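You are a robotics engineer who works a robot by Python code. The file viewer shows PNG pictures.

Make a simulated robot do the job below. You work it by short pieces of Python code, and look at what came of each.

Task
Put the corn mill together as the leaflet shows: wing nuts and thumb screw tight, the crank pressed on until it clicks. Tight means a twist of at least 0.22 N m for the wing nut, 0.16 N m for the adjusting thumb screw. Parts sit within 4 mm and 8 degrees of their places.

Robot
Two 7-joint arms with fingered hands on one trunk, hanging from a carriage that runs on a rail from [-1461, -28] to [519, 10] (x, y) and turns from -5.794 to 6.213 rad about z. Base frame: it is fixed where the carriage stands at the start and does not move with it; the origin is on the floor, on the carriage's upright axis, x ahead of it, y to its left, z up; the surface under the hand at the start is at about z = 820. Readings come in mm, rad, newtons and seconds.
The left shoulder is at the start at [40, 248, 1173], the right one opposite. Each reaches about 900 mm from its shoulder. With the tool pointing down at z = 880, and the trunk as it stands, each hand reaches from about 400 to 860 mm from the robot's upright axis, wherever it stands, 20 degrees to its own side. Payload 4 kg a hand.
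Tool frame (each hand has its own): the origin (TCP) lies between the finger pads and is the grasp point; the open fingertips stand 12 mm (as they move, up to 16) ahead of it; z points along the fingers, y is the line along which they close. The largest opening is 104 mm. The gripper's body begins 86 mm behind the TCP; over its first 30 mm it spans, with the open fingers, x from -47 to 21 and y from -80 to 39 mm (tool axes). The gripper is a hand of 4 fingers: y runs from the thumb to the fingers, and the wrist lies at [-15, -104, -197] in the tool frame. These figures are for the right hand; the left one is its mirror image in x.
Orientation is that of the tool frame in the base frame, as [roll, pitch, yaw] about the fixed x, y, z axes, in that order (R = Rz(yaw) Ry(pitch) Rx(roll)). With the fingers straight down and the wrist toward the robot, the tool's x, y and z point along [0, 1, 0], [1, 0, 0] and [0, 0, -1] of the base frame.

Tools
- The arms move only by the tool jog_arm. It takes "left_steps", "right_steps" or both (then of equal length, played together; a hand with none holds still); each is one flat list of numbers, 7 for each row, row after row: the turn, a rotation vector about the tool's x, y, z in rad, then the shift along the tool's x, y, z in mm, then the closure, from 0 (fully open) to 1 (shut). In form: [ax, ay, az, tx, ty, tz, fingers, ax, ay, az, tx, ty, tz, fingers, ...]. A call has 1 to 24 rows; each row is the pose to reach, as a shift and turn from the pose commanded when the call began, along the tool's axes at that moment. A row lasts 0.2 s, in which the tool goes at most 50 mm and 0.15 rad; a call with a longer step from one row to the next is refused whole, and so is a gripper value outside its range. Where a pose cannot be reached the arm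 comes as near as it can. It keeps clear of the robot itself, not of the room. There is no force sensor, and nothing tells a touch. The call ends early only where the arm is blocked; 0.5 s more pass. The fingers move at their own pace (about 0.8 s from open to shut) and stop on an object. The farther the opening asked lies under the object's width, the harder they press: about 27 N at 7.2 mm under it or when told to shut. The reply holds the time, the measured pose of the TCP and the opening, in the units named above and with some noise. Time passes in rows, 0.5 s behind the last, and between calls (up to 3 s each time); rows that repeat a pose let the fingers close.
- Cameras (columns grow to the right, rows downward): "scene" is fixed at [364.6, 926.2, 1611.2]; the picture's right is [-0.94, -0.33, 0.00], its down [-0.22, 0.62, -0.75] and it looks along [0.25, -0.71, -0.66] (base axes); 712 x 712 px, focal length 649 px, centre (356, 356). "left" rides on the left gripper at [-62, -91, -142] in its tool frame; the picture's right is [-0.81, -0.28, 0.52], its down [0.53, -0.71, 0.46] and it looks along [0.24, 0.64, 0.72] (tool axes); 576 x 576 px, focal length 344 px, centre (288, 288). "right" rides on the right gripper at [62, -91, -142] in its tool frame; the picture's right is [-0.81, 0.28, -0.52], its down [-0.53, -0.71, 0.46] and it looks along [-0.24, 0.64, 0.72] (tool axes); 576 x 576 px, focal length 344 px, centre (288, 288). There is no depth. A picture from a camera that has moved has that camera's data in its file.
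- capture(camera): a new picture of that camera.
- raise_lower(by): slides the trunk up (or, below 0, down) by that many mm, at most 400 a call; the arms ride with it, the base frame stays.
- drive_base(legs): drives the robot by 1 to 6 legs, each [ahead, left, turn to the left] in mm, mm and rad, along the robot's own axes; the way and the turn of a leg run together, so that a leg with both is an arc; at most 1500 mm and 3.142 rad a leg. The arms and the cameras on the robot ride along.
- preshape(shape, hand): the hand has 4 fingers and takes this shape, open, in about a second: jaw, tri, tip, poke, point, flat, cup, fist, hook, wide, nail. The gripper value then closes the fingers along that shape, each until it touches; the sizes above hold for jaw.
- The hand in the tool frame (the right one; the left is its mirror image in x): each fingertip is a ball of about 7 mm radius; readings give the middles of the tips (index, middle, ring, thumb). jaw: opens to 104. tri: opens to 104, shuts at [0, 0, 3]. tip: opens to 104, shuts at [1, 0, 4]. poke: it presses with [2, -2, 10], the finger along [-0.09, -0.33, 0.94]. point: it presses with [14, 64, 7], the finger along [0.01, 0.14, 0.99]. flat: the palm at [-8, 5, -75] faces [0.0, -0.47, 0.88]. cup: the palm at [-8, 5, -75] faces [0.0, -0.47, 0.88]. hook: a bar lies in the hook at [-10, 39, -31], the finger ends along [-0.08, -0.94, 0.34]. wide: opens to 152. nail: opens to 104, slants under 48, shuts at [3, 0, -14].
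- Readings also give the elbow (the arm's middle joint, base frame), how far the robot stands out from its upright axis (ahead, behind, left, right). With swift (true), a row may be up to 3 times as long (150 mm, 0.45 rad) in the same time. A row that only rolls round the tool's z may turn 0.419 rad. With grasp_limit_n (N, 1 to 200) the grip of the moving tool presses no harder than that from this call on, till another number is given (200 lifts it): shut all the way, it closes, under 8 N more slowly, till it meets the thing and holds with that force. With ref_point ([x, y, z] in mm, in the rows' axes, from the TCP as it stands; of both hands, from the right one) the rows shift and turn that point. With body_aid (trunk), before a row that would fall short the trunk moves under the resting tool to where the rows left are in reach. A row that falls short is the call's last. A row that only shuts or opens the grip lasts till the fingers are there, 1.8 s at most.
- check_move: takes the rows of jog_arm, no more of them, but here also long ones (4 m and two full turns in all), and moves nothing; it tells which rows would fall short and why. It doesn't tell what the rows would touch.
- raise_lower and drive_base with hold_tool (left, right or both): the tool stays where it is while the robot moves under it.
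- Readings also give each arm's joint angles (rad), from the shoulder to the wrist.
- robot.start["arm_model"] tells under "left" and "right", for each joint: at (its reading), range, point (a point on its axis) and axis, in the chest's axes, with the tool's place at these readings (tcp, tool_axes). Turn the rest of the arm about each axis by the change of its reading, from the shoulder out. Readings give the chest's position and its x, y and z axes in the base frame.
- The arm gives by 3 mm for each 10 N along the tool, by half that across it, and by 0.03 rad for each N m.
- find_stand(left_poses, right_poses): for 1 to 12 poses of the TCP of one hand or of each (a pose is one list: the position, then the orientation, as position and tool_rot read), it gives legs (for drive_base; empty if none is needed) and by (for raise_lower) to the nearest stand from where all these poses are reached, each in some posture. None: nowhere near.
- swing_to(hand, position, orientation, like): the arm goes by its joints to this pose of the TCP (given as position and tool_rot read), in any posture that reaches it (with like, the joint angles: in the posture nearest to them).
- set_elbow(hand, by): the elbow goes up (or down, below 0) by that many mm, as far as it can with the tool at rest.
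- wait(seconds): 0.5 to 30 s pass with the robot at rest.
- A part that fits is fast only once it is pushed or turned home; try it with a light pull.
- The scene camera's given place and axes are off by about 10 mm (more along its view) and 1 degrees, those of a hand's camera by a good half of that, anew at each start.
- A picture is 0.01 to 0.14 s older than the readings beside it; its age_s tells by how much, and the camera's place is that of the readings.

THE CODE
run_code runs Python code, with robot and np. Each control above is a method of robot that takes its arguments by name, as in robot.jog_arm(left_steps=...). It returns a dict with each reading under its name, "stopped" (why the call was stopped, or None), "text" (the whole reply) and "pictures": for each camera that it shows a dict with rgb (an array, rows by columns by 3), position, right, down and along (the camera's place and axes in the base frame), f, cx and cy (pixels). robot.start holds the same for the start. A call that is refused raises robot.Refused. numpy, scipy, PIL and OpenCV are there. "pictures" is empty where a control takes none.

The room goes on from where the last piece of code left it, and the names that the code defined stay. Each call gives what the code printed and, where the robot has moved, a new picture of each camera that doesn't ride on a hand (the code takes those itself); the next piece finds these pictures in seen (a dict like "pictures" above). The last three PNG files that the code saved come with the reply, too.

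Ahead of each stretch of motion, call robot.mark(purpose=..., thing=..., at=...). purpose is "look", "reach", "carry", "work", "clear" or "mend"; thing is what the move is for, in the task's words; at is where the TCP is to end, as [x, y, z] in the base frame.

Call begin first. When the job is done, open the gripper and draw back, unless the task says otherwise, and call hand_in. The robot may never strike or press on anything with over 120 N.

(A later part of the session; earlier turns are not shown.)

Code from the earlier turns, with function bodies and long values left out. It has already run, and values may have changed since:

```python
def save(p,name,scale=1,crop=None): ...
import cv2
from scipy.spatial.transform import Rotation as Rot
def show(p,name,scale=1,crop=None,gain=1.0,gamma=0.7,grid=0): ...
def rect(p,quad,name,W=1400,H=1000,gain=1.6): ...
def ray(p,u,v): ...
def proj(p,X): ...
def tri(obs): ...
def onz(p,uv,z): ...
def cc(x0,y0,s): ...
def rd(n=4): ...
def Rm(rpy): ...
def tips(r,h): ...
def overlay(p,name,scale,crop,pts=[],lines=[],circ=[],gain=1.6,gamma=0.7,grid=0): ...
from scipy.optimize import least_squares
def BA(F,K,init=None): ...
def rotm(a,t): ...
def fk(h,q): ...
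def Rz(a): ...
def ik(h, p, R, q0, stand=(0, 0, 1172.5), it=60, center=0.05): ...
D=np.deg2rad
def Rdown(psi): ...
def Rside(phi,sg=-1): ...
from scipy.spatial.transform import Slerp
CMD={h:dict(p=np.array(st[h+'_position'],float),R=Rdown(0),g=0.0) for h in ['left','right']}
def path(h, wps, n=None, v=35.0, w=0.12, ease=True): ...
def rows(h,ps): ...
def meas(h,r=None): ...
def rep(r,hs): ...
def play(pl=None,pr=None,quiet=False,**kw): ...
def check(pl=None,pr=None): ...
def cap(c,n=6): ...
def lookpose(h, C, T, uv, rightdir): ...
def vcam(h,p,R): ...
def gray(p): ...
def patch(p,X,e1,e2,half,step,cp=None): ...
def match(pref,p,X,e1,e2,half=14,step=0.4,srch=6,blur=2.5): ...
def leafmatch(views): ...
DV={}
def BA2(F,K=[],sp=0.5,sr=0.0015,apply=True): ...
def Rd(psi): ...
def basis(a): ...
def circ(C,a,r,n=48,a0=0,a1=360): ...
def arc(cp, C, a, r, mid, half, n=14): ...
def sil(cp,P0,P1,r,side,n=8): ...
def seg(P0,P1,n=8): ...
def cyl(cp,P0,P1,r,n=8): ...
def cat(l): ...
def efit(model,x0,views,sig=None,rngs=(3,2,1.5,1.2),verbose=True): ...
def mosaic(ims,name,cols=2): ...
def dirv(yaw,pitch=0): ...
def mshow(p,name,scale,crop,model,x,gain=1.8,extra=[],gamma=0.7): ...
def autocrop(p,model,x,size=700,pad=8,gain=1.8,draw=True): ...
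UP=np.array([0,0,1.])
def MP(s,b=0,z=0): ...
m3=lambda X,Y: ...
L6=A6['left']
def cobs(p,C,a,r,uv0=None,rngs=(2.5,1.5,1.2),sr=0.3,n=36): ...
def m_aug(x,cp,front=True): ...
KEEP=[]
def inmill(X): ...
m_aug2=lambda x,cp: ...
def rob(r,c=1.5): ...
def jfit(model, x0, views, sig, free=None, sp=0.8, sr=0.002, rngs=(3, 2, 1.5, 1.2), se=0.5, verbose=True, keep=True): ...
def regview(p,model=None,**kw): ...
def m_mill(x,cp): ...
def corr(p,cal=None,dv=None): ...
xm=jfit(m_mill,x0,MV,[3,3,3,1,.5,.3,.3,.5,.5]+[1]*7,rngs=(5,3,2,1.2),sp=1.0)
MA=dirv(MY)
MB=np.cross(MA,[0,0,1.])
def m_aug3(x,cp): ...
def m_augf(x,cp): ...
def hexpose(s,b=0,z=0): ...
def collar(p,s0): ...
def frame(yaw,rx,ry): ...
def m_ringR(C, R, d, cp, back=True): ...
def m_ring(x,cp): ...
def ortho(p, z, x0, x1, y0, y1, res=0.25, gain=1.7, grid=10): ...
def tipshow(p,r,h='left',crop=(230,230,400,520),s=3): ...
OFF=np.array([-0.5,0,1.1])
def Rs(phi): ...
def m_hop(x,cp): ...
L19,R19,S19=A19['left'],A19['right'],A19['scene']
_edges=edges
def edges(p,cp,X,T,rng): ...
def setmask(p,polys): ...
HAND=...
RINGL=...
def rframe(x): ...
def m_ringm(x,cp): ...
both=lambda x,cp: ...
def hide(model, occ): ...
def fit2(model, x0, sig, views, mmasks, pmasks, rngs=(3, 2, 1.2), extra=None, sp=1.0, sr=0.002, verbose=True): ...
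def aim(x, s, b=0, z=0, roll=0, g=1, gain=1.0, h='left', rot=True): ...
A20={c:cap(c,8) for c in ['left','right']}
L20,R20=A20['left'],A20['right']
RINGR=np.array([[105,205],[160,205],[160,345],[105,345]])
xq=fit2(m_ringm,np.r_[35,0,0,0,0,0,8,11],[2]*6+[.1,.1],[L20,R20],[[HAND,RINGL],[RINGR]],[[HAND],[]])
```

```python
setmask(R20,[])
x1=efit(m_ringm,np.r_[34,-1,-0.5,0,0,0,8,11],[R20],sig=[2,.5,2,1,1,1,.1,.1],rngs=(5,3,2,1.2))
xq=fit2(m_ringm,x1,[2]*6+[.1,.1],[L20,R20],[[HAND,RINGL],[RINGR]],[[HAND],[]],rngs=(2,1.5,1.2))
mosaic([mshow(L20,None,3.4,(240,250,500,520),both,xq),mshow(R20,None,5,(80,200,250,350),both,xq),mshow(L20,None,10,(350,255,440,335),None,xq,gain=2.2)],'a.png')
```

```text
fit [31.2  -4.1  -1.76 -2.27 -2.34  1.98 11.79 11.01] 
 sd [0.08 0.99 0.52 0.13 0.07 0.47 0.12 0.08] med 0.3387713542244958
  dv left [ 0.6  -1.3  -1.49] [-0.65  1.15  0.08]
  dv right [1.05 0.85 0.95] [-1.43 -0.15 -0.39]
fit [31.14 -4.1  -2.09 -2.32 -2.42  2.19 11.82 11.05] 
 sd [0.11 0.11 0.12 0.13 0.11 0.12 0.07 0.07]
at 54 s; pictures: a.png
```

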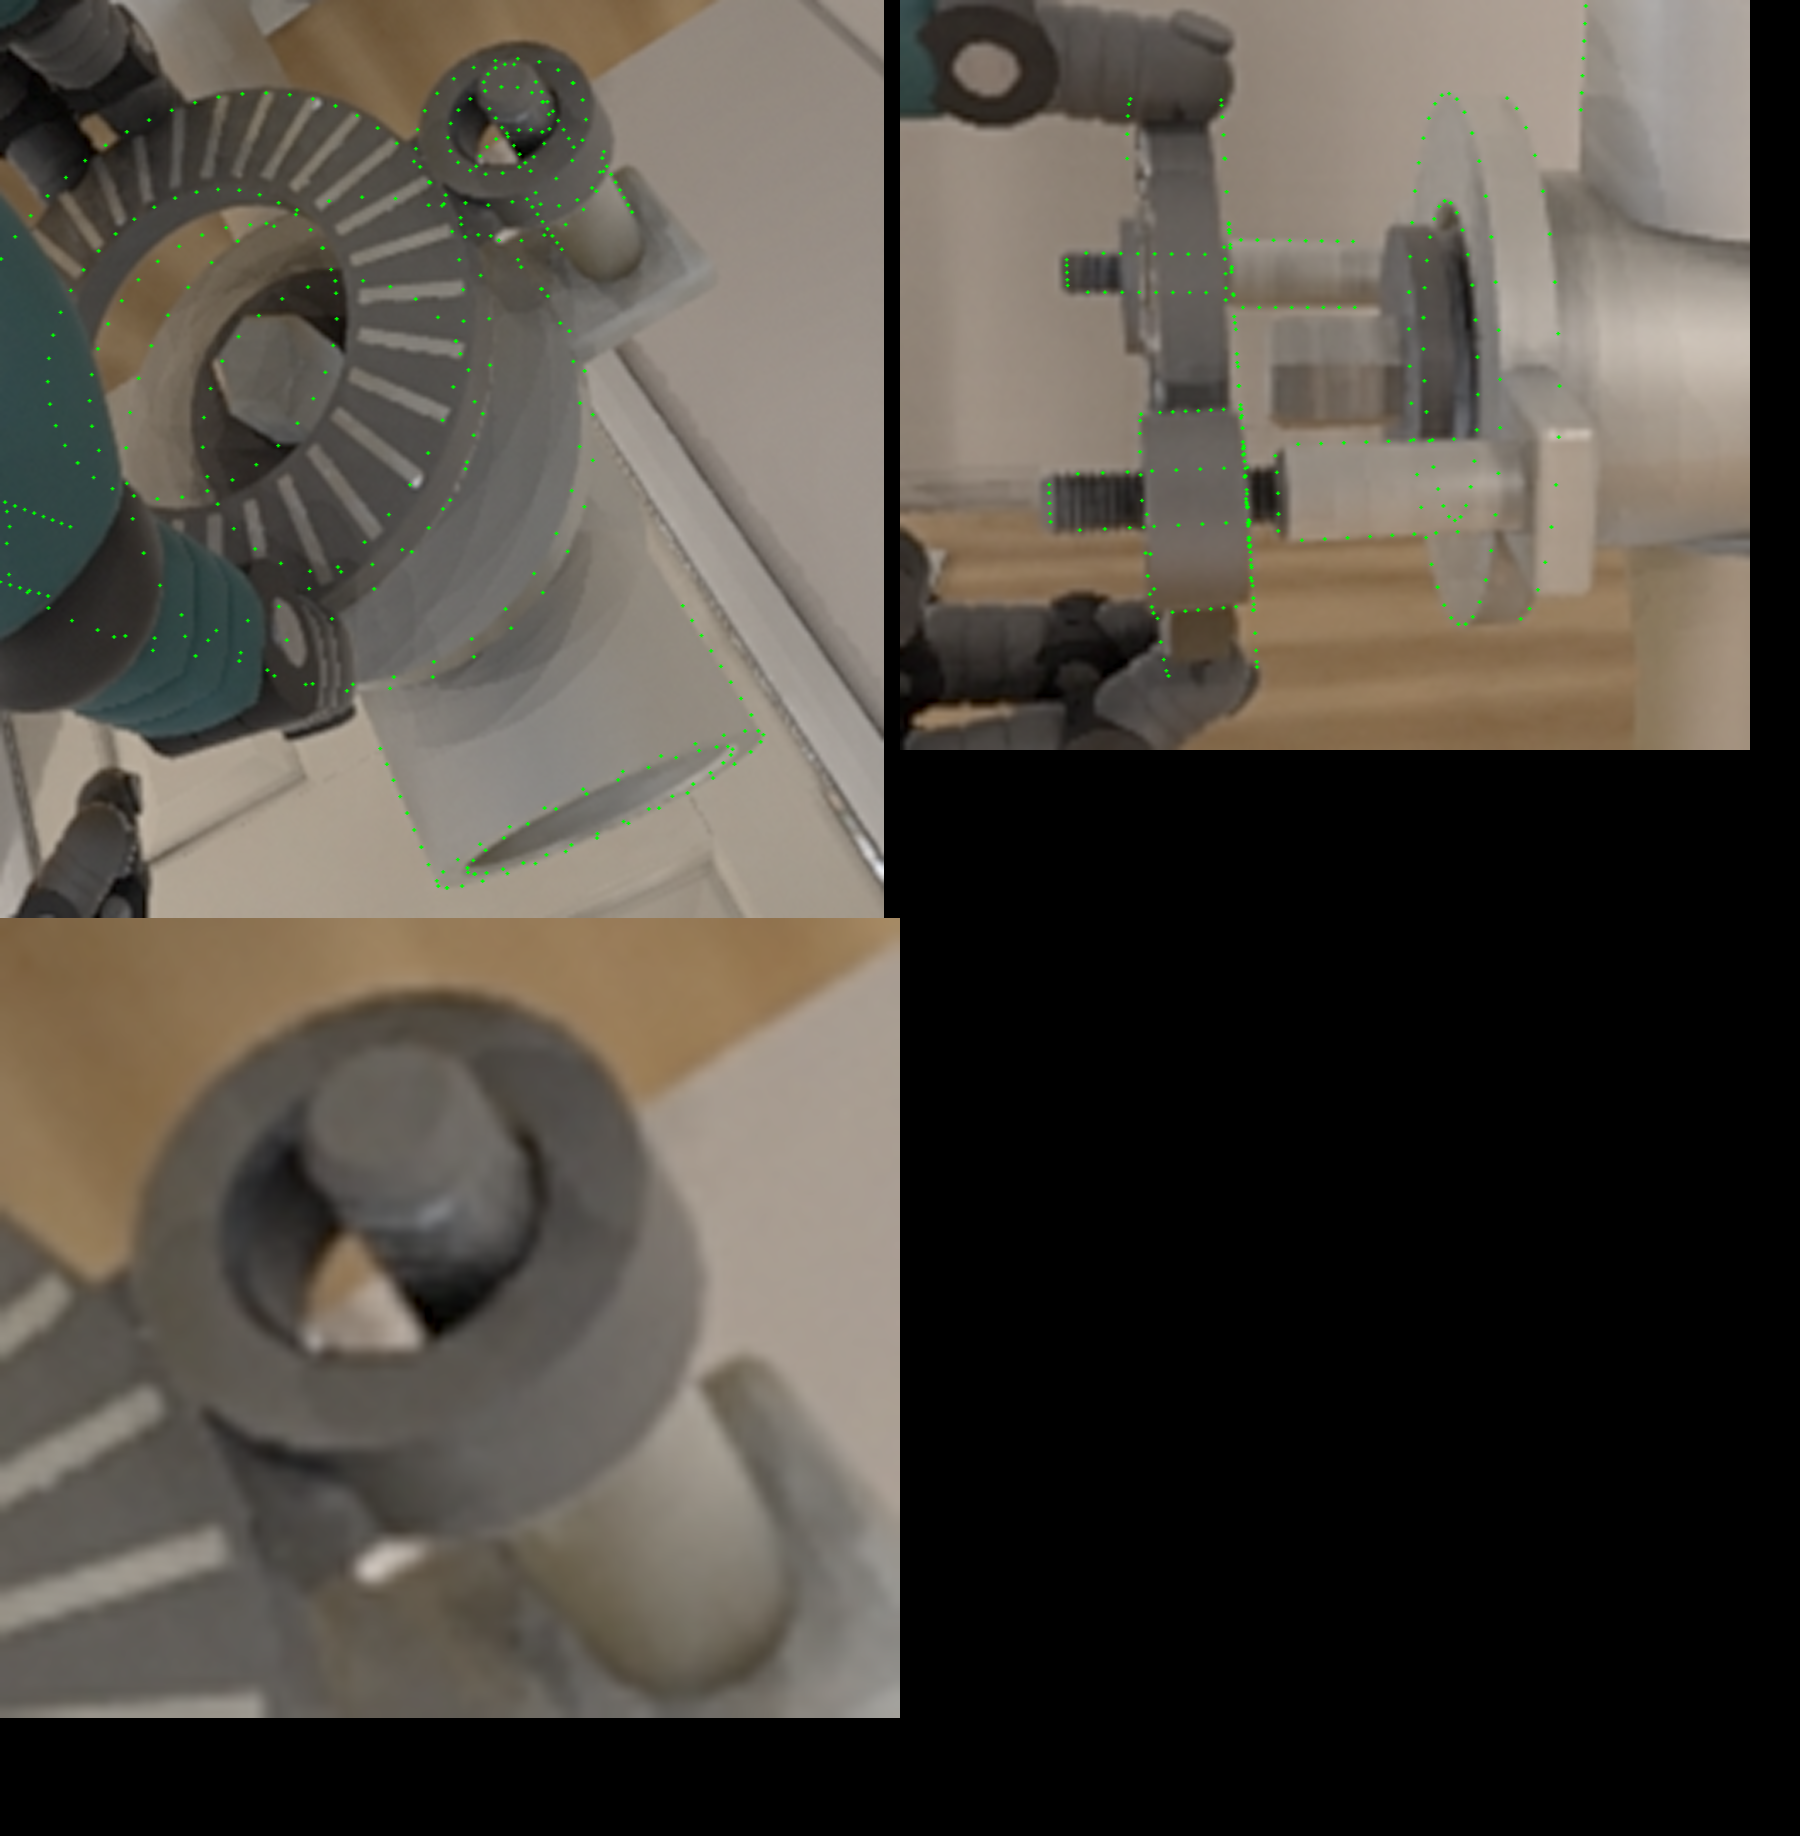

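```python
def efit(model,x0,views,sig=None,rngs=(3,2,1.5,1.2),verbose=True):
    sig=np.full(len(x0),20.) if sig is None else sig
    return jfit(model,x0,views,sig,free=[],rngs=rngs,se=0.4,verbose=verbose)
def m_ringm(x,cp):
    C=MP(*x[:3]);R=rframe(x[3:6]);n=R[:,2];u=R[:,1];t,te=7.9,10.9
    if cp['cam']=='right':
        E=C-54*u;E2=C+54*u
        return [arc(cp,C,n,42,-50,20,8),arc(cp,C,n,42,55,16,5),arc(cp,C+n*t,n,42,-50,20,8),arc(cp,C+n*t,n,42,55,16,5),
            arc(cp,E,n,12,0,70,12),arc(cp,E+n*te,n,12,0,70,12),arc(cp,E2+n*te,n,12,0,70,8)]+cyl(cp,E+n*2,E+n*(te-2),12,8)+cyl(cp,E2+n*9.3,E2+n*10.2,12,3)
    E=C+54*u
    return [circ(C+n*t,n,42,60),circ(C+n*t,n,24.2,40),arc(cp,C,n,24,180,70,14),circ(E+n*te,n,12,30),arc(cp,E,n,12,0,70,10),arc(cp,E+n*te,n,6.7,0,100,14)]
xq=fit2(m_ringm,[34.5,-3,-1.1,0,0,0.8],[2]*6,[L20,R20],[[HAND,RINGL],[RINGR]],[[HAND],[]],rngs=(2.5,1.5,1.2))
mosaic([mshow(L20,None,3.4,(240,250,500,520),both,xq),mshow(R20,None,5,(80,200,250,350),both,xq)],'a.png')
```

```text
dv left [ 0.31 -0.92 -2.47] [-0.86  1.05 -0.07]
  dv right [1.4  1.62 1.72] [-1.65 -0.   -0.39]
fit [34.87 -2.33 -1.26 -0.18  0.75  0.43] 
 sd [0.11 0.11 0.1  0.13 0.1  0.09]
at 54 s; pictures: a.png
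```

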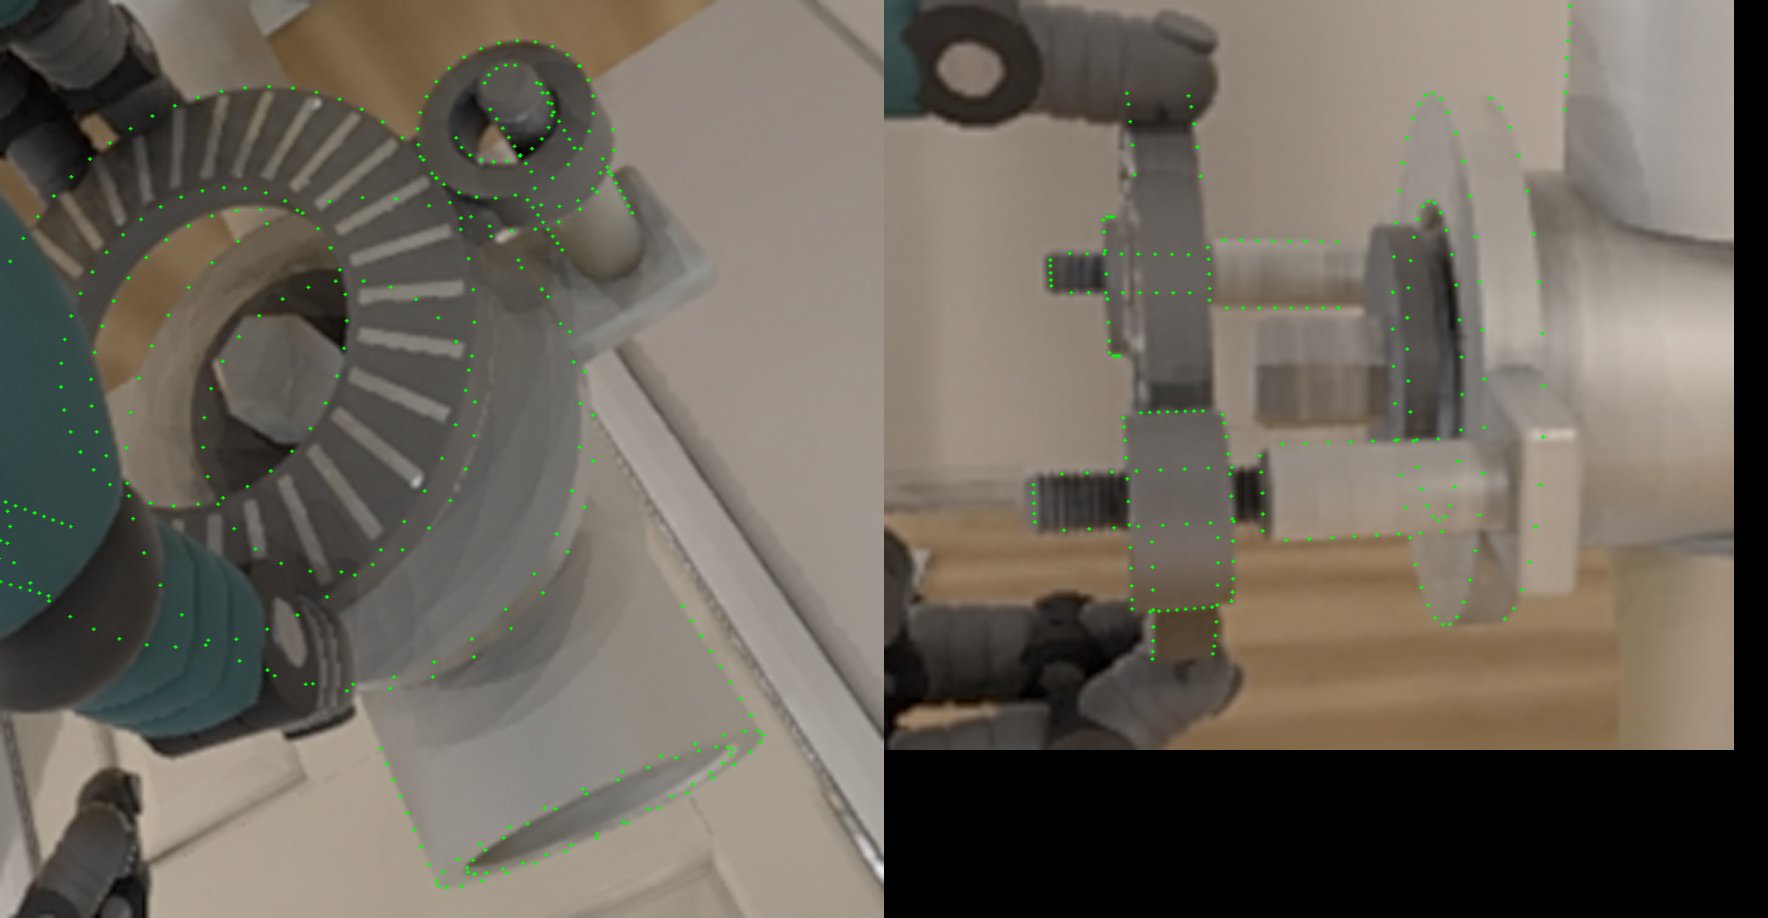

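```python
r=play(path('left',[aim(xq,32)],n=2))
A21={c:cap(c,8) for c in ['left','right']};L21,R21=A21['left'],A21['right']
xq=fit2(m_ringm,[32,0,0,0,0,0],[2]*6,[L21,R21],[[HAND,RINGL],[RINGR]],[[HAND],[]],rngs=(3,2,1.5,1.2))
mosaic([mshow(L21,None,9,(350,255,440,335),None,xq,gain=2.2),mshow(R21,None,5,(80,200,250,350),both,xq)],'a.png')
```

```text
left t 54.7 pos [ 641.4  -17.7 1007.6] d [-0.9  -0.46  0.36] drot(deg) [-0.16  0.17  0.06] gap 73.4 q [ 1.03  0.38 -0.83  1.25  1.66 -1.26  2.14]
  dv left [-0.54 -0.98 -1.84] [-0.1   2.11 -0.51]
  dv right [2.31 1.7  1.56] [-1.68  0.2  -0.48]
fit [32.65  0.91  0.82 -0.1   0.26 -0.13] 
 sd [0.11 0.13 0.1  0.14 0.1  0.09]
at 55 s; pictures: scene, a.png
```

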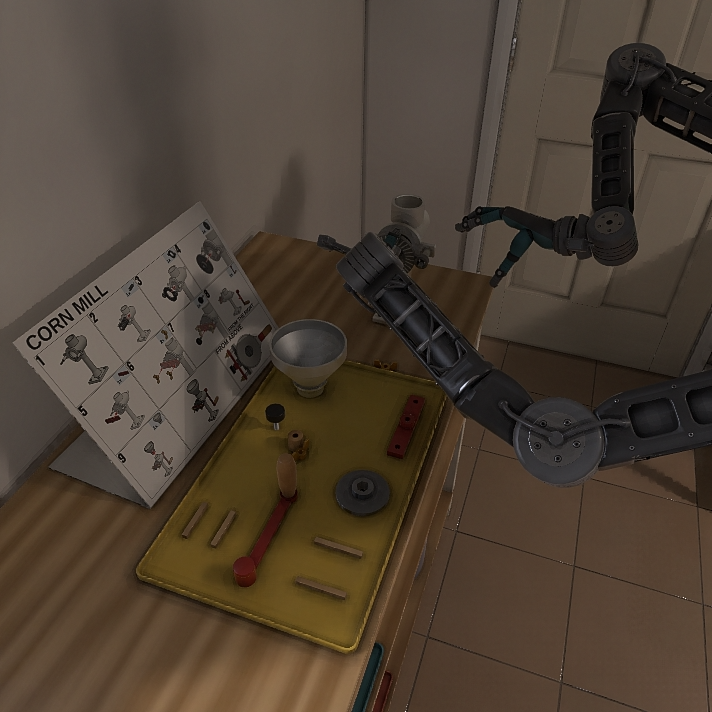

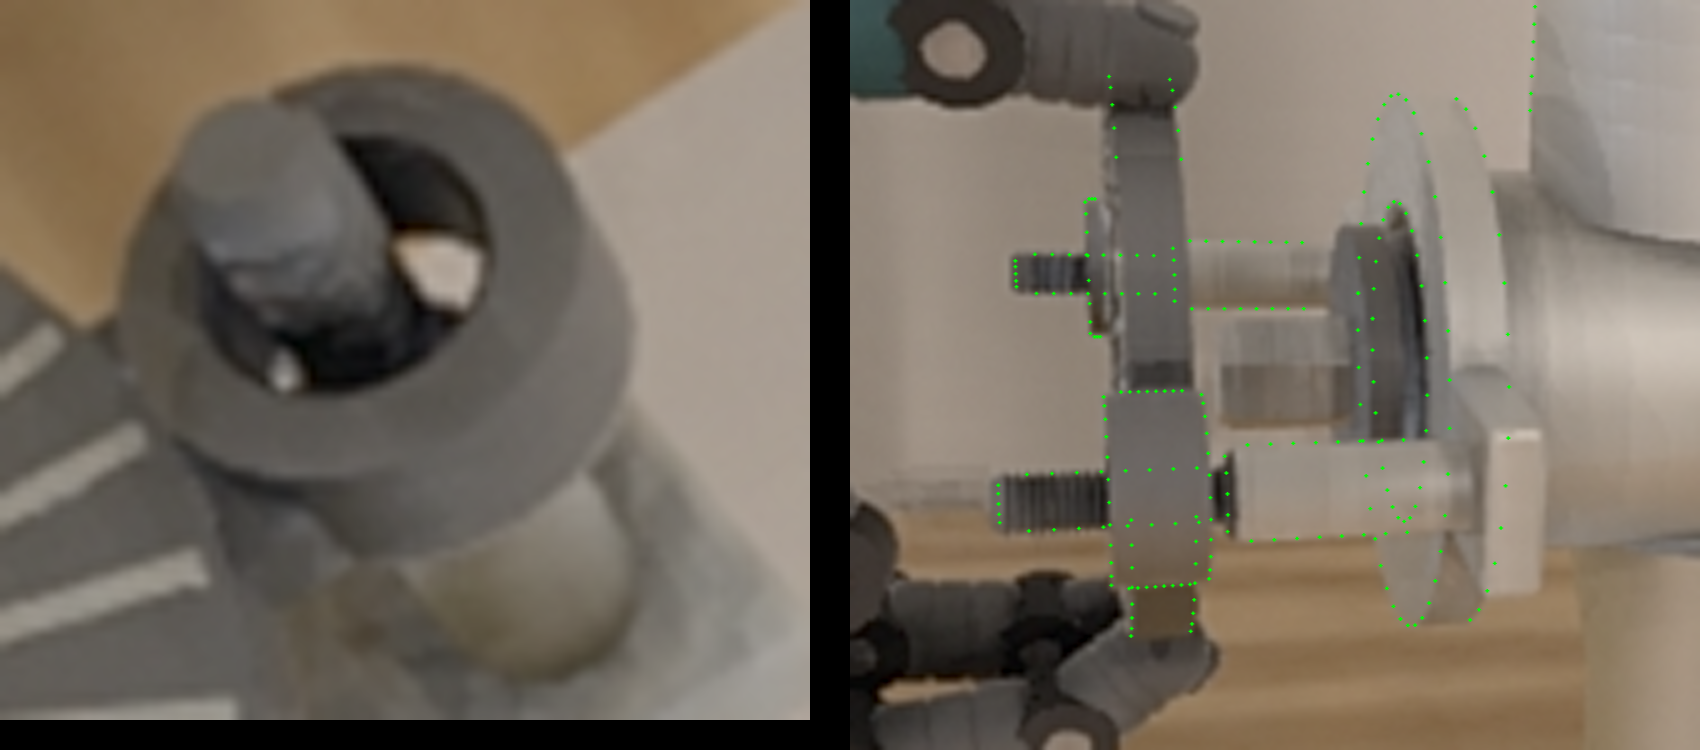

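```python
r=play([aim(xq,31,gain=.7),aim(xq,29,gain=.7),aim(xq,27,gain=.7),aim(xq,24,gain=.7)])
print(inmill(meas('left')[0]))
A22={c:cap(c,6) for c in ['left','right']};L22,R22=A22['left'],A22['right']
RINGR=np.array([[120,205],[175,205],[175,345],[120,345]])
xq2=fit2(m_ringm,[24.3,0,0,0,0,0],[2]*6,[L22,R22],[[HAND,RINGL],[RINGR]],[[HAND],[]],rngs=(3,2,1.5,1.2))
mosaic([mshow(L22,None,3.2,(240,250,500,520),None,xq2),mshow(R22,None,5,(80,200,250,350),m_ringm,xq2)],'a.png')
```

```text
left t 55.9 pos [ 641.6  -26.7 1006.7] d [-0.24 -0.8   0.02] drot(deg) [-0.22 -0.04  0.24] gap 73.4 q [ 1.04  0.37 -0.83  1.24  1.65 -1.25  2.15]
[29.62 -1.05  1.12]
  dv left [ 1.87 -1.96  0.33] [-0.29  1.03 -0.12]
  dv right [3.5  2.54 0.46] [-1.96  0.23  0.94]
fit [23.92 -0.14 -0.23  0.23 -0.31 -0.65] 
 sd [0.1  0.11 0.09 0.15 0.1  0.09]
at 56 s; pictures: scene, a.png
```

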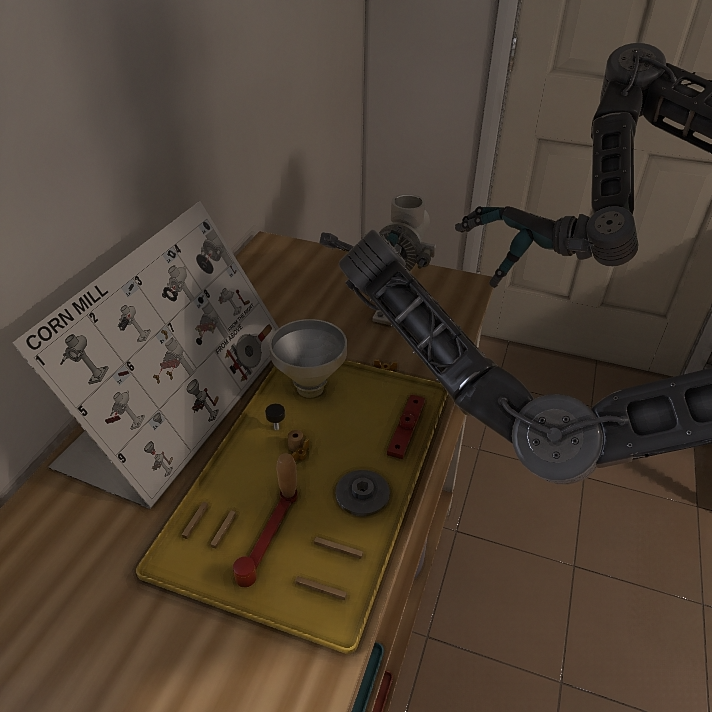

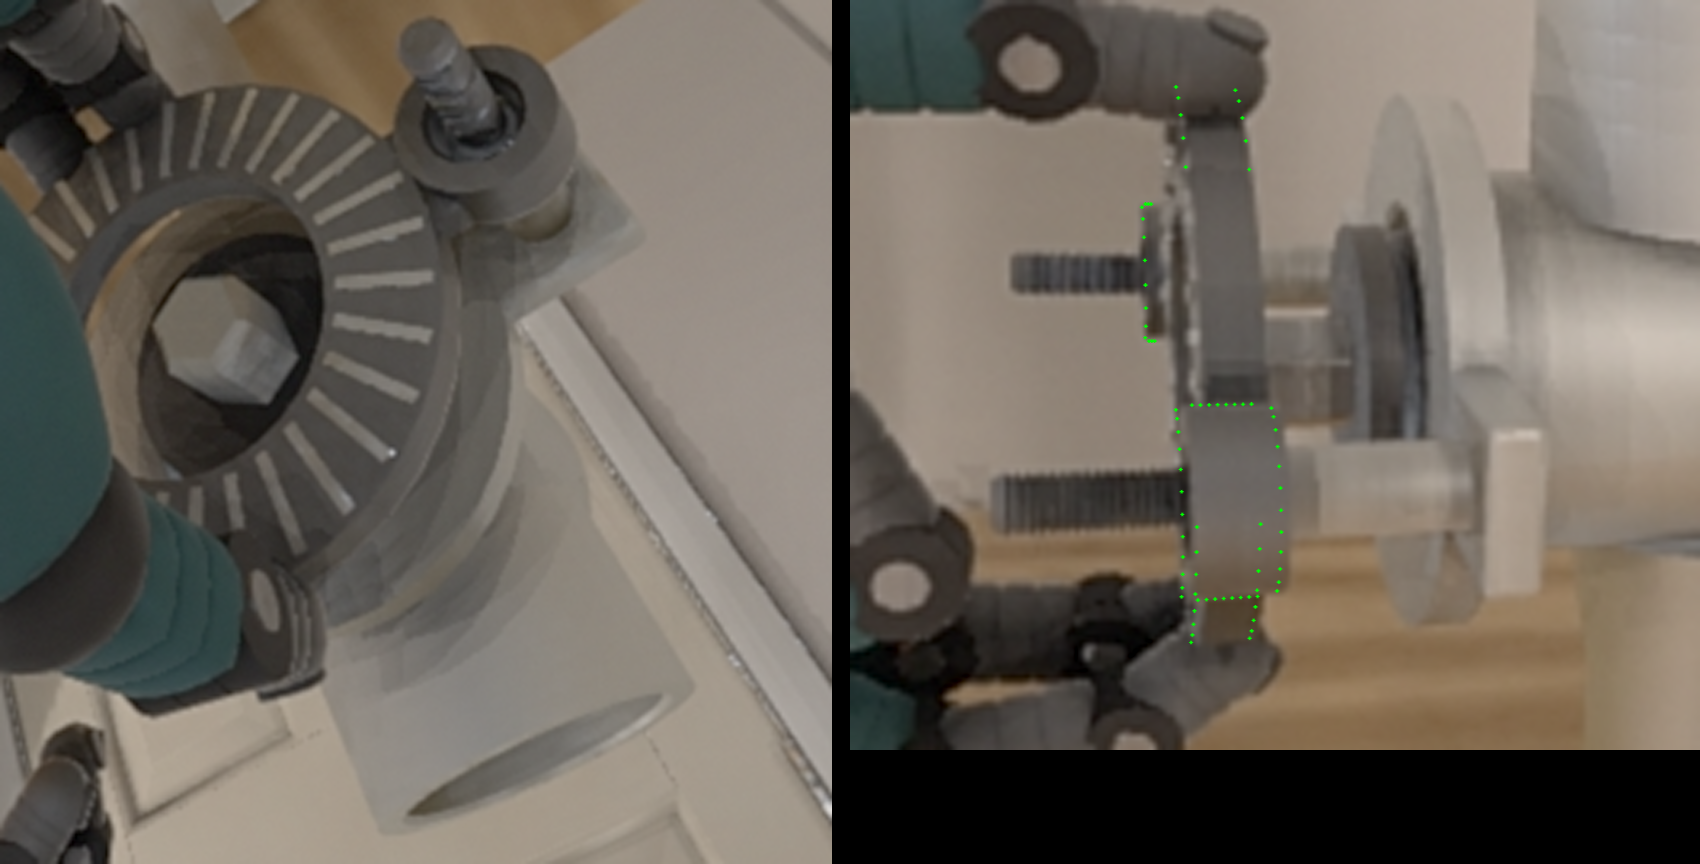

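```python
robot.mark(purpose='work',thing='ring (fixed grinding plate)',at=MP(5).tolist())
c=CMD['left'];p0=c['p']-UP*0.2
r=play(path('left',[(p0-MA*25.5,None,1)],n=7));print(inmill(meas('left')[0]),r['left_fingertips'])
A23={c:cap(c,6) for c in ['left','right']};L23,R23=A23['left'],A23['right']
RINGR=np.array([[160,205],[212,205],[212,345],[160,345]])
xq3=fit2(m_ringm,[1,0,0,0,0,0],[2]*6,[L23,R23],[[HAND,RINGL],[RINGR]],[[HAND],[]],rngs=(3,2,1.5,1.2))
mosaic([mshow(L23,None,3.2,(240,250,500,520),None,xq3),mshow(R23,None,6,(110,200,250,350),None,xq3)],'a.png')
```

```text
left t 57.6 pos [ 642.7  -51.1 1006.1] d [ 0.39  0.29 -0.38] drot(deg) [-0.05  0.02  0.37] gap 70.7 q [ 1.05  0.32 -0.85  1.22  1.62 -1.24  2.17]
[ 5.21 -0.39  0.52] [[-8.8, 45.9, 4.0], [8.8, 45.2, 3.5], [24.9, -3.6, -65.8], [-0.1, -43.6, 3.5]]
  dv left [ 1.03 -1.43  2.46] [-0.36  0.85  1.13]
  dv right [0.76 2.78 2.9 ] [-1.07 -0.35  0.35]
fit [-0.04  0.66 -0.3   0.28 -0.11 -0.53] 
 sd [0.11 0.07 0.1  0.16 0.12 0.1 ]
at 58 s; pictures: scene, a.png
```

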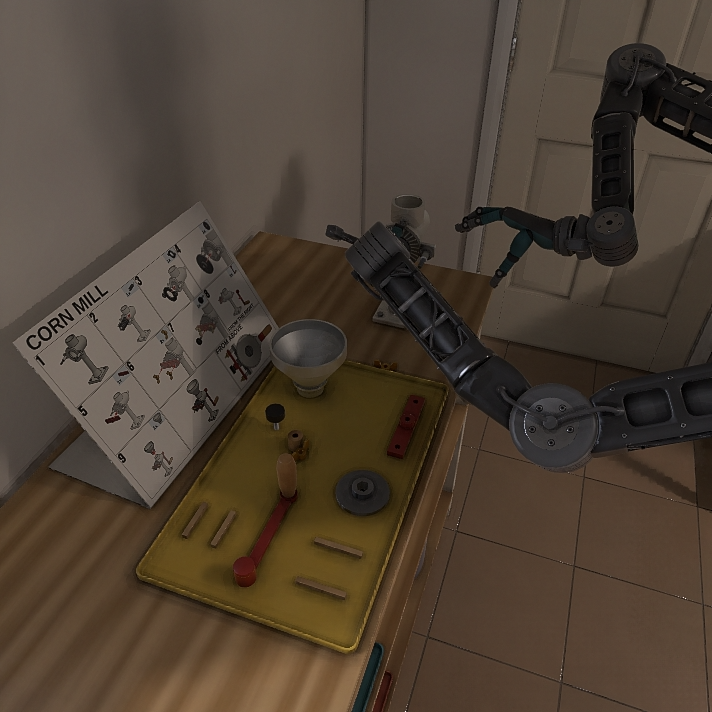

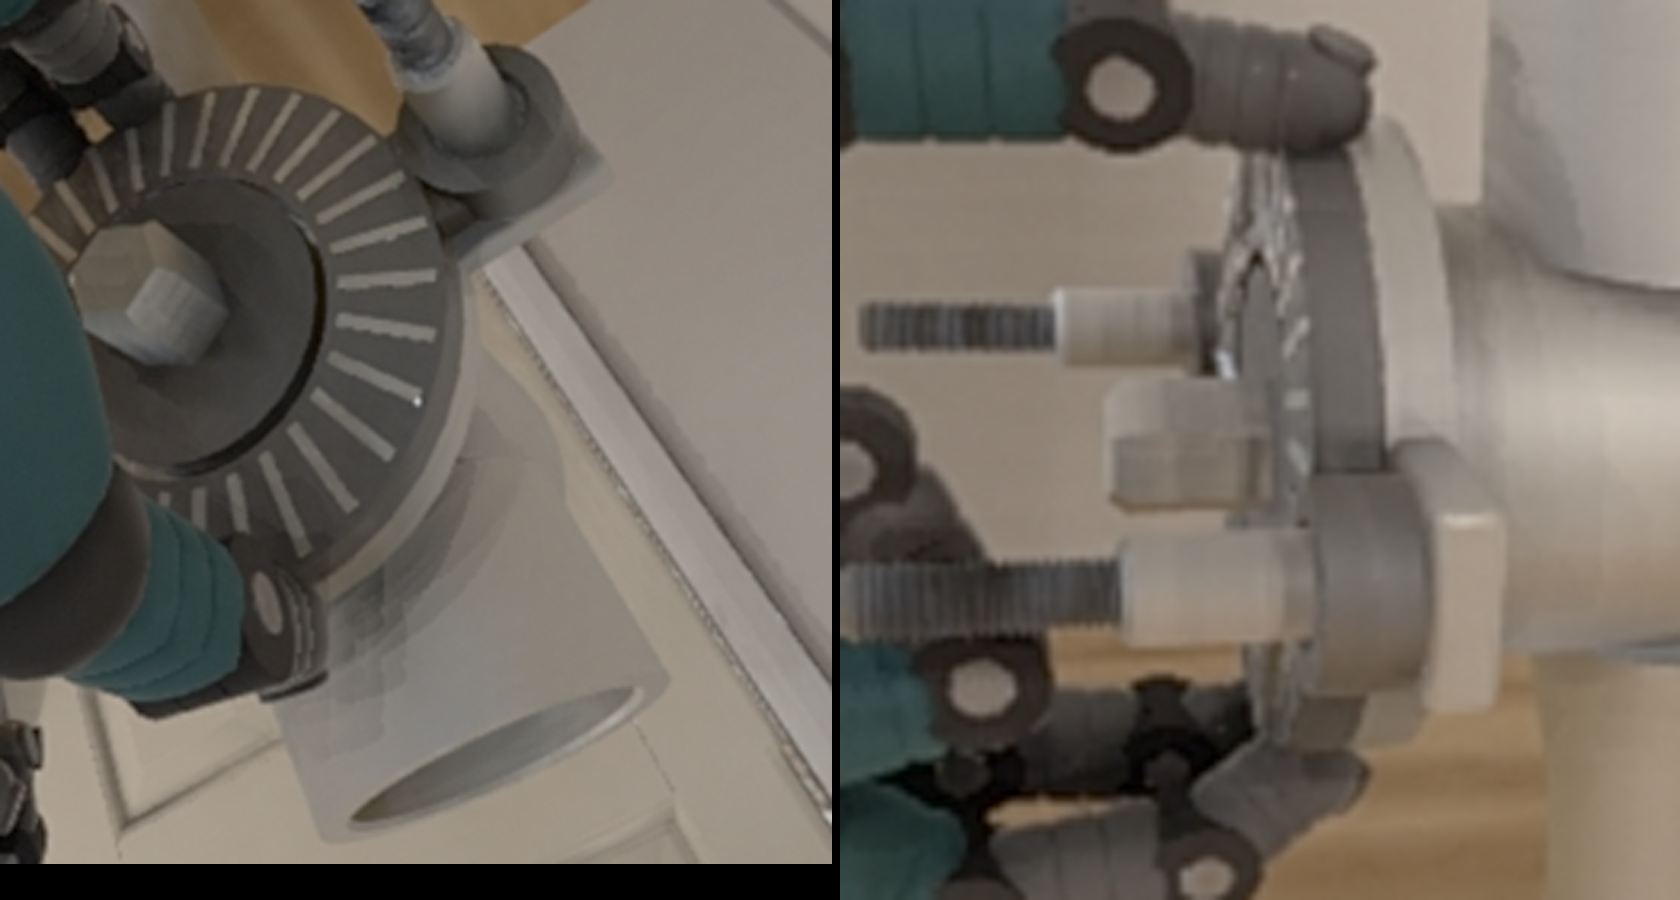

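```python
def hexpts(C,e1,e2,r,ang): return [C+r*(np.cos(D(ang+60*k))*e1+np.sin(D(ang+60*k))*e2) for k in range(6)]
def hexedges(P,n=6,trim=.15): return [seg(P[k]*(1-trim)+P[(k+1)%6]*trim,P[k]*trim+P[(k+1)%6]*(1-trim),n) for k in range(6)]
def m_hex(x,cp):
    # corner angle measured from +b toward +z
    b,z,ang,r,s1_,s0_=x;out=[]
    A=hexpts(MP(s0_+1,b,z),MB,UP,r,ang);B=hexpts(MP(s1_-2,b,z),MB,UP,r,ang);C0=MP(s0_,b,z)
    v=cp['position']-C0;v=v-MA*(v@MA);v/=np.linalg.norm(v)
    for k in range(6):
        c=(A[k]-MP(s0_+1,b,z))@v/r
        out.append(seg(A[k],B[k],8) if HV[cp['cam']][k] else seg(A[k],B[k],0))
    if cp['cam']=='left': out+=[e for e,k in zip(hexedges(hexpts(MP(s0_,b,z),MB,UP,r,ang)),range(6)) if HV['left'][k] and HV['left'][(k+1)%6]]
    return out
mosaic([mshow(L23,None,12,(255,305,325,375),None,None,2.4),mshow(R23,None,14,(145,250,195,300),None,None,2),mshow(L6,None,12,(270,305,330,365),None,None,2)],'a.png',3)
```

```text
at 58 s; pictures: none, as the robot has not moved
```

```python
mosaic([mshow(L23,None,10,(255,305,325,375),None,None,2.4),mshow(R23,None,14,(145,250,195,300),None,None,2),mshow(L6,None,11,(270,305,330,365),None,None,2),mshow(L22,None,10,(275,320,345,390),None,None,2.4)],'a.png',2)
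```

```text
at 58 s; pictures: a.png
```

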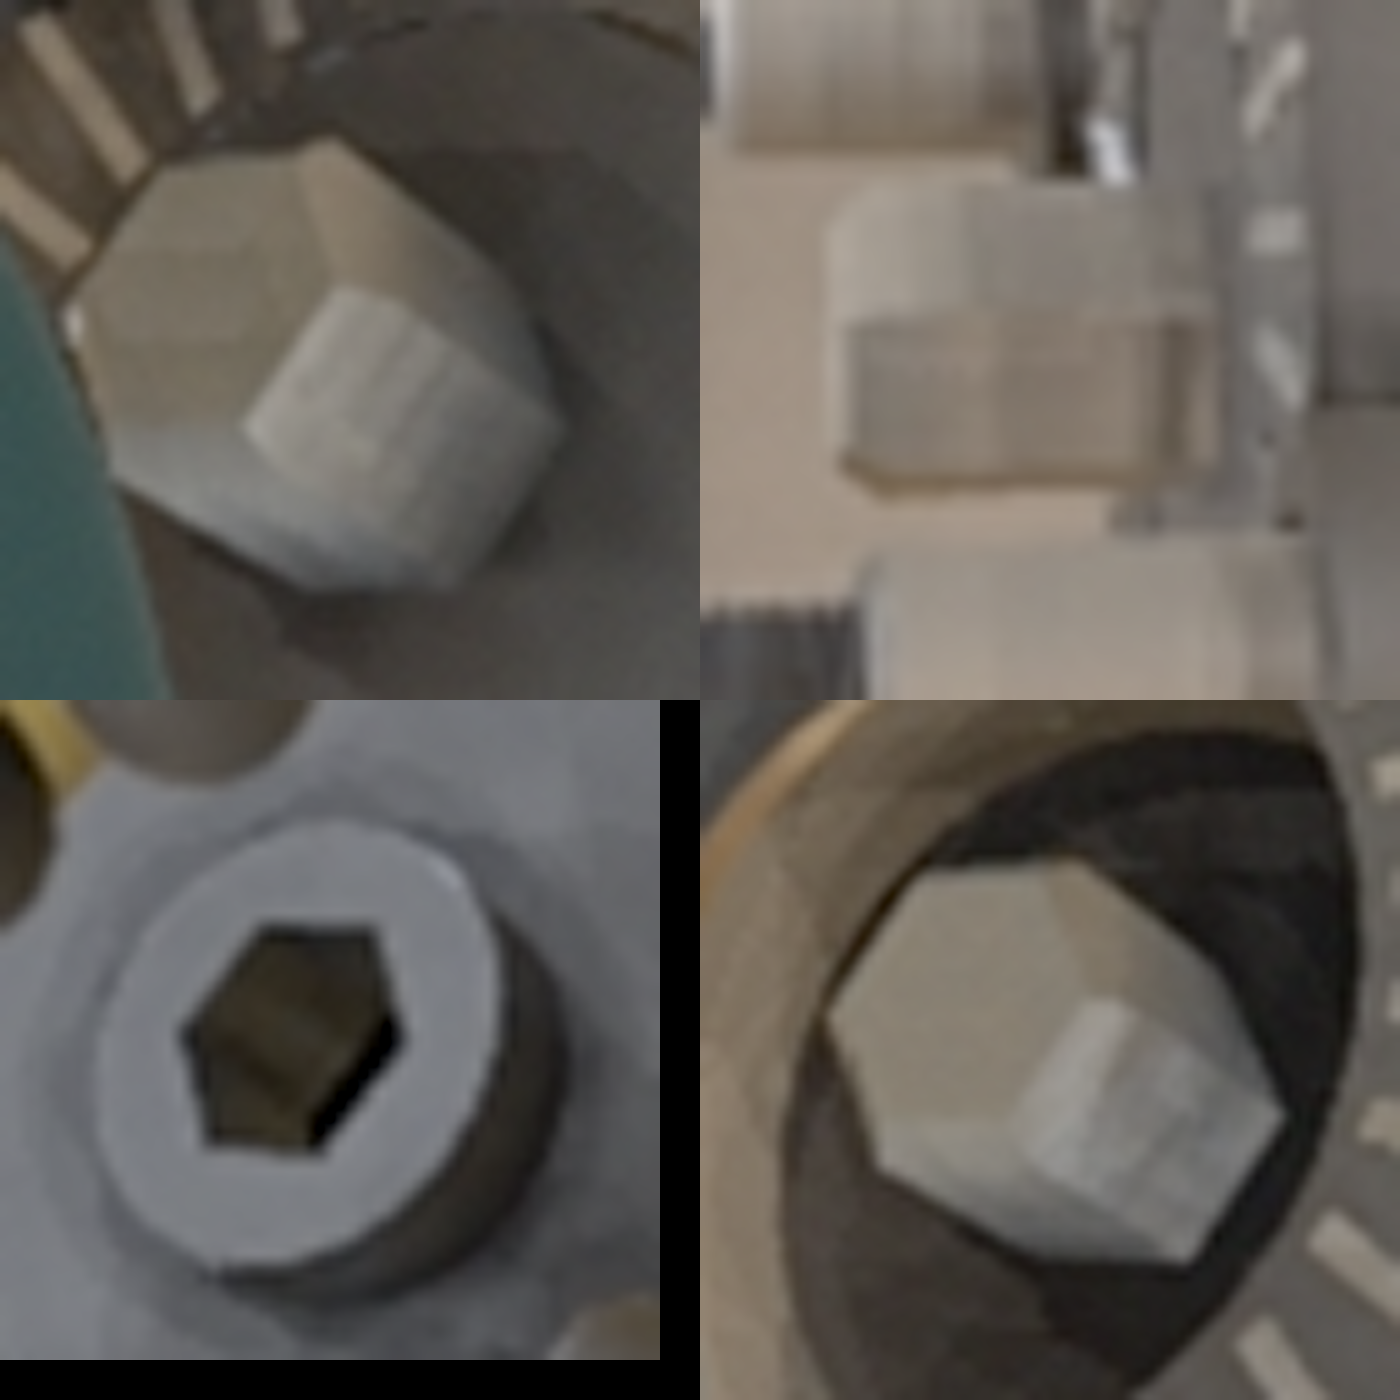

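```python
def onplane(cp,uv,P,n):
    o,d=ray(cp,*uv);return o+d*((P-o)@n)/(d@n)
def hexang(P2):
    P2=np.array(P2);c=P2.mean(0);d=P2-c
    return c,np.rad2deg(np.angle(np.sum(np.exp(6j*np.arctan2(d[:,1],d[:,0])))))/6,np.linalg.norm(d,axis=1)
q=[inmill(onplane(corr(L23),cc(255,305,10)(*u),MP(26.5),MA))[1:] for u in [(170,165),(295,155),(338,290),(243,427),(112,430),(78,305)]]
print('hex tip',hexang(q))
q=[inmill(onplane(corr(L23),cc(255,305,10)(*u),MP(8),MA))[1:] for u in [(510,275),(567,422),(447,592),(300,592)]];print(q,[np.rad2deg(np.arctan2(*(np.array(q[i+1])-q[i])[::-1])) for i in range(3)])
q=[inmill(onplane(corr(L22),cc(275,320,10)(u[0]-700,u[1]-700),MP(8),MA))[1:] for u in [(1228,978),(1288,1115),(1188,1266),(1040,1266)]];print(q,[np.rad2deg(np.arctan2(*(np.array(q[i+1])-q[i])[::-1])) for i in range(3)])
q=[onz(corr(L6),cc(270,305,11)(u[0],u[1]-700),842.2)[:2] for u in [(262,923),(376,925),(409,1043),(322,1160),(205,1150),(178,1036)]]
print('disc hole',hexang(q))
def m_disc(x,cp):
    C=x[:3];ang,rh,rb,ro,hb,t=x[3:]
    return hexedges(hexpts(C,np.array([1.,0,0]),np.array([0,1.,0]),rh,ang))+[circ(C,UP,rb,36),arc(cp,C-UP*hb,UP,rb,0,70,12),circ(C-UP*hb,UP,ro,60),arc(cp,C-UP*(hb+t),UP,ro,0,50,12)]
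c_,an,_=hexang(q)
setmask(L6,[np.array([[0,200],[240,225],[302,300],[272,330],[275,380],[400,340],[576,400],[576,576],[0,576]])])
xdisc=efit(m_disc,np.r_[c_,842.2,an,9.3,16,40,10,7],[S19,L6],sig=[2,2,2,5,1,1,3,3,3])
mosaic([autocrop(p,m_disc,xdisc) for p in (S19,L6)],'a.png')
```

```text
hex tip (array([ 0.71, -1.64]), np.float64(-27.073720000115742), array([7.54, 7.63, 7.38, 7.4 , 7.51, 7.3 ]))
[array([ 8.87, -5.85]), array([8.43, 3.18]), array([-0.64,  7.43]), array([-7.87,  2.85])] [np.float64(92.77315044738), np.float64(154.88834889451508), np.float64(-147.66001820448147)]
[array([ 8.89, -5.29]), array([8.55, 3.72]), array([-0.04,  8.04]), array([-7.8 ,  3.36])] [np.float64(92.12138134049218), np.float64(153.324187879684), np.float64(-148.88267309185366)]
disc hole (array([560.61, 350.43]), np.float64(-0.6228297919168658), array([9.7 , 9.78, 9.57, 9.76, 9.68, 9.53]))
fit [560.67 350.4  842.3   -1.12   9.4   16.16  40.32  10.95   6.52] 
 sd [0.04 0.05 0.08 1.33 0.06 0.05 0.07 0.14 0.33]
at 58 s; pictures: a.png
```

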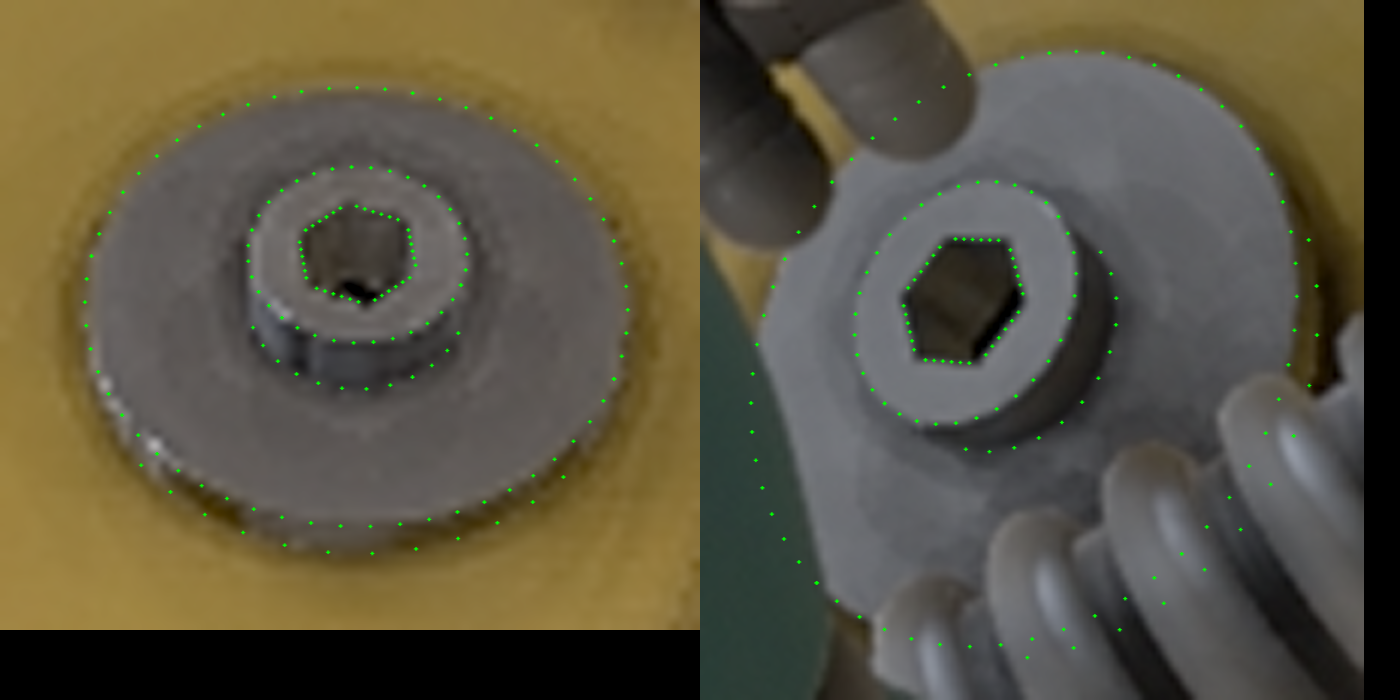

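```python
robot.mark(purpose='clear',thing='ring (fixed grinding plate)',at=MP(80).tolist())
c=CMD['left'];p0=c['p']+MA*0.8;R0=c['R']
r=play([(p0,R0,.3),(p0,R0,.08),(p0,R0,.04),(p0+MA*8,R0,.04),(p0+MA*32,R0,.04),(p0+MA*62,R0,.04)],quiet=True)
R24=cap('right',6);regview(R24)
setmask(R24,[]);print(efit(m_ringm,[0,0,0,0,0,0],[R24],sig=[2,.3,1,1,1,1],verbose=False))
Rdsk=Rd(-1);pgd=np.r_[xdisc[:2],842.3]-OFF
robot.mark(purpose='reach',thing='grinding disc',at=pgd.tolist())
Rm2=Slerp([0,1],Rot.from_matrix([R0,Rdsk]))
pl=path('left',[(MP(150,-15,15),Rm2(.15).as_matrix(),.15),([585,250,1000],Rm2(.62).as_matrix(),.4),(pgd+[0,-4,45],Rdsk,.52)],v=40,w=0.135)
print(len(pl));r=play(pl);print(r['left_fingertips'])
L25=cap('left',8);S25=cap('scene',6)
mosaic([mshow(L25,None,3,(230,230,500,520),m_disc,xdisc),mshow(R24,None,6,(110,200,250,350),None,xq3)],'a.png')
```

```text
dv right [0.2  0.54 1.91] [ 0.41 -0.07 -1.25]
[ 0.28 -0.13 -0.87  0.51  0.28  0.05]
18
left t 64.0 pos [561.4 345.7 886. ] d [ 0.23 -0.7  -0.2 ] drot(deg) [-0.23 -0.09  0.04] gap 50.6 q [ 0.87  1.22 -1.    1.91  0.92 -1.03  0.73]
[[-8.3, 32.4, 3.9], [8.5, 33.2, 3.3], [25.9, -6.9, -55.8], [-0.3, -31.5, 2.7]]
at 64 s; pictures: scene, a.png
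```

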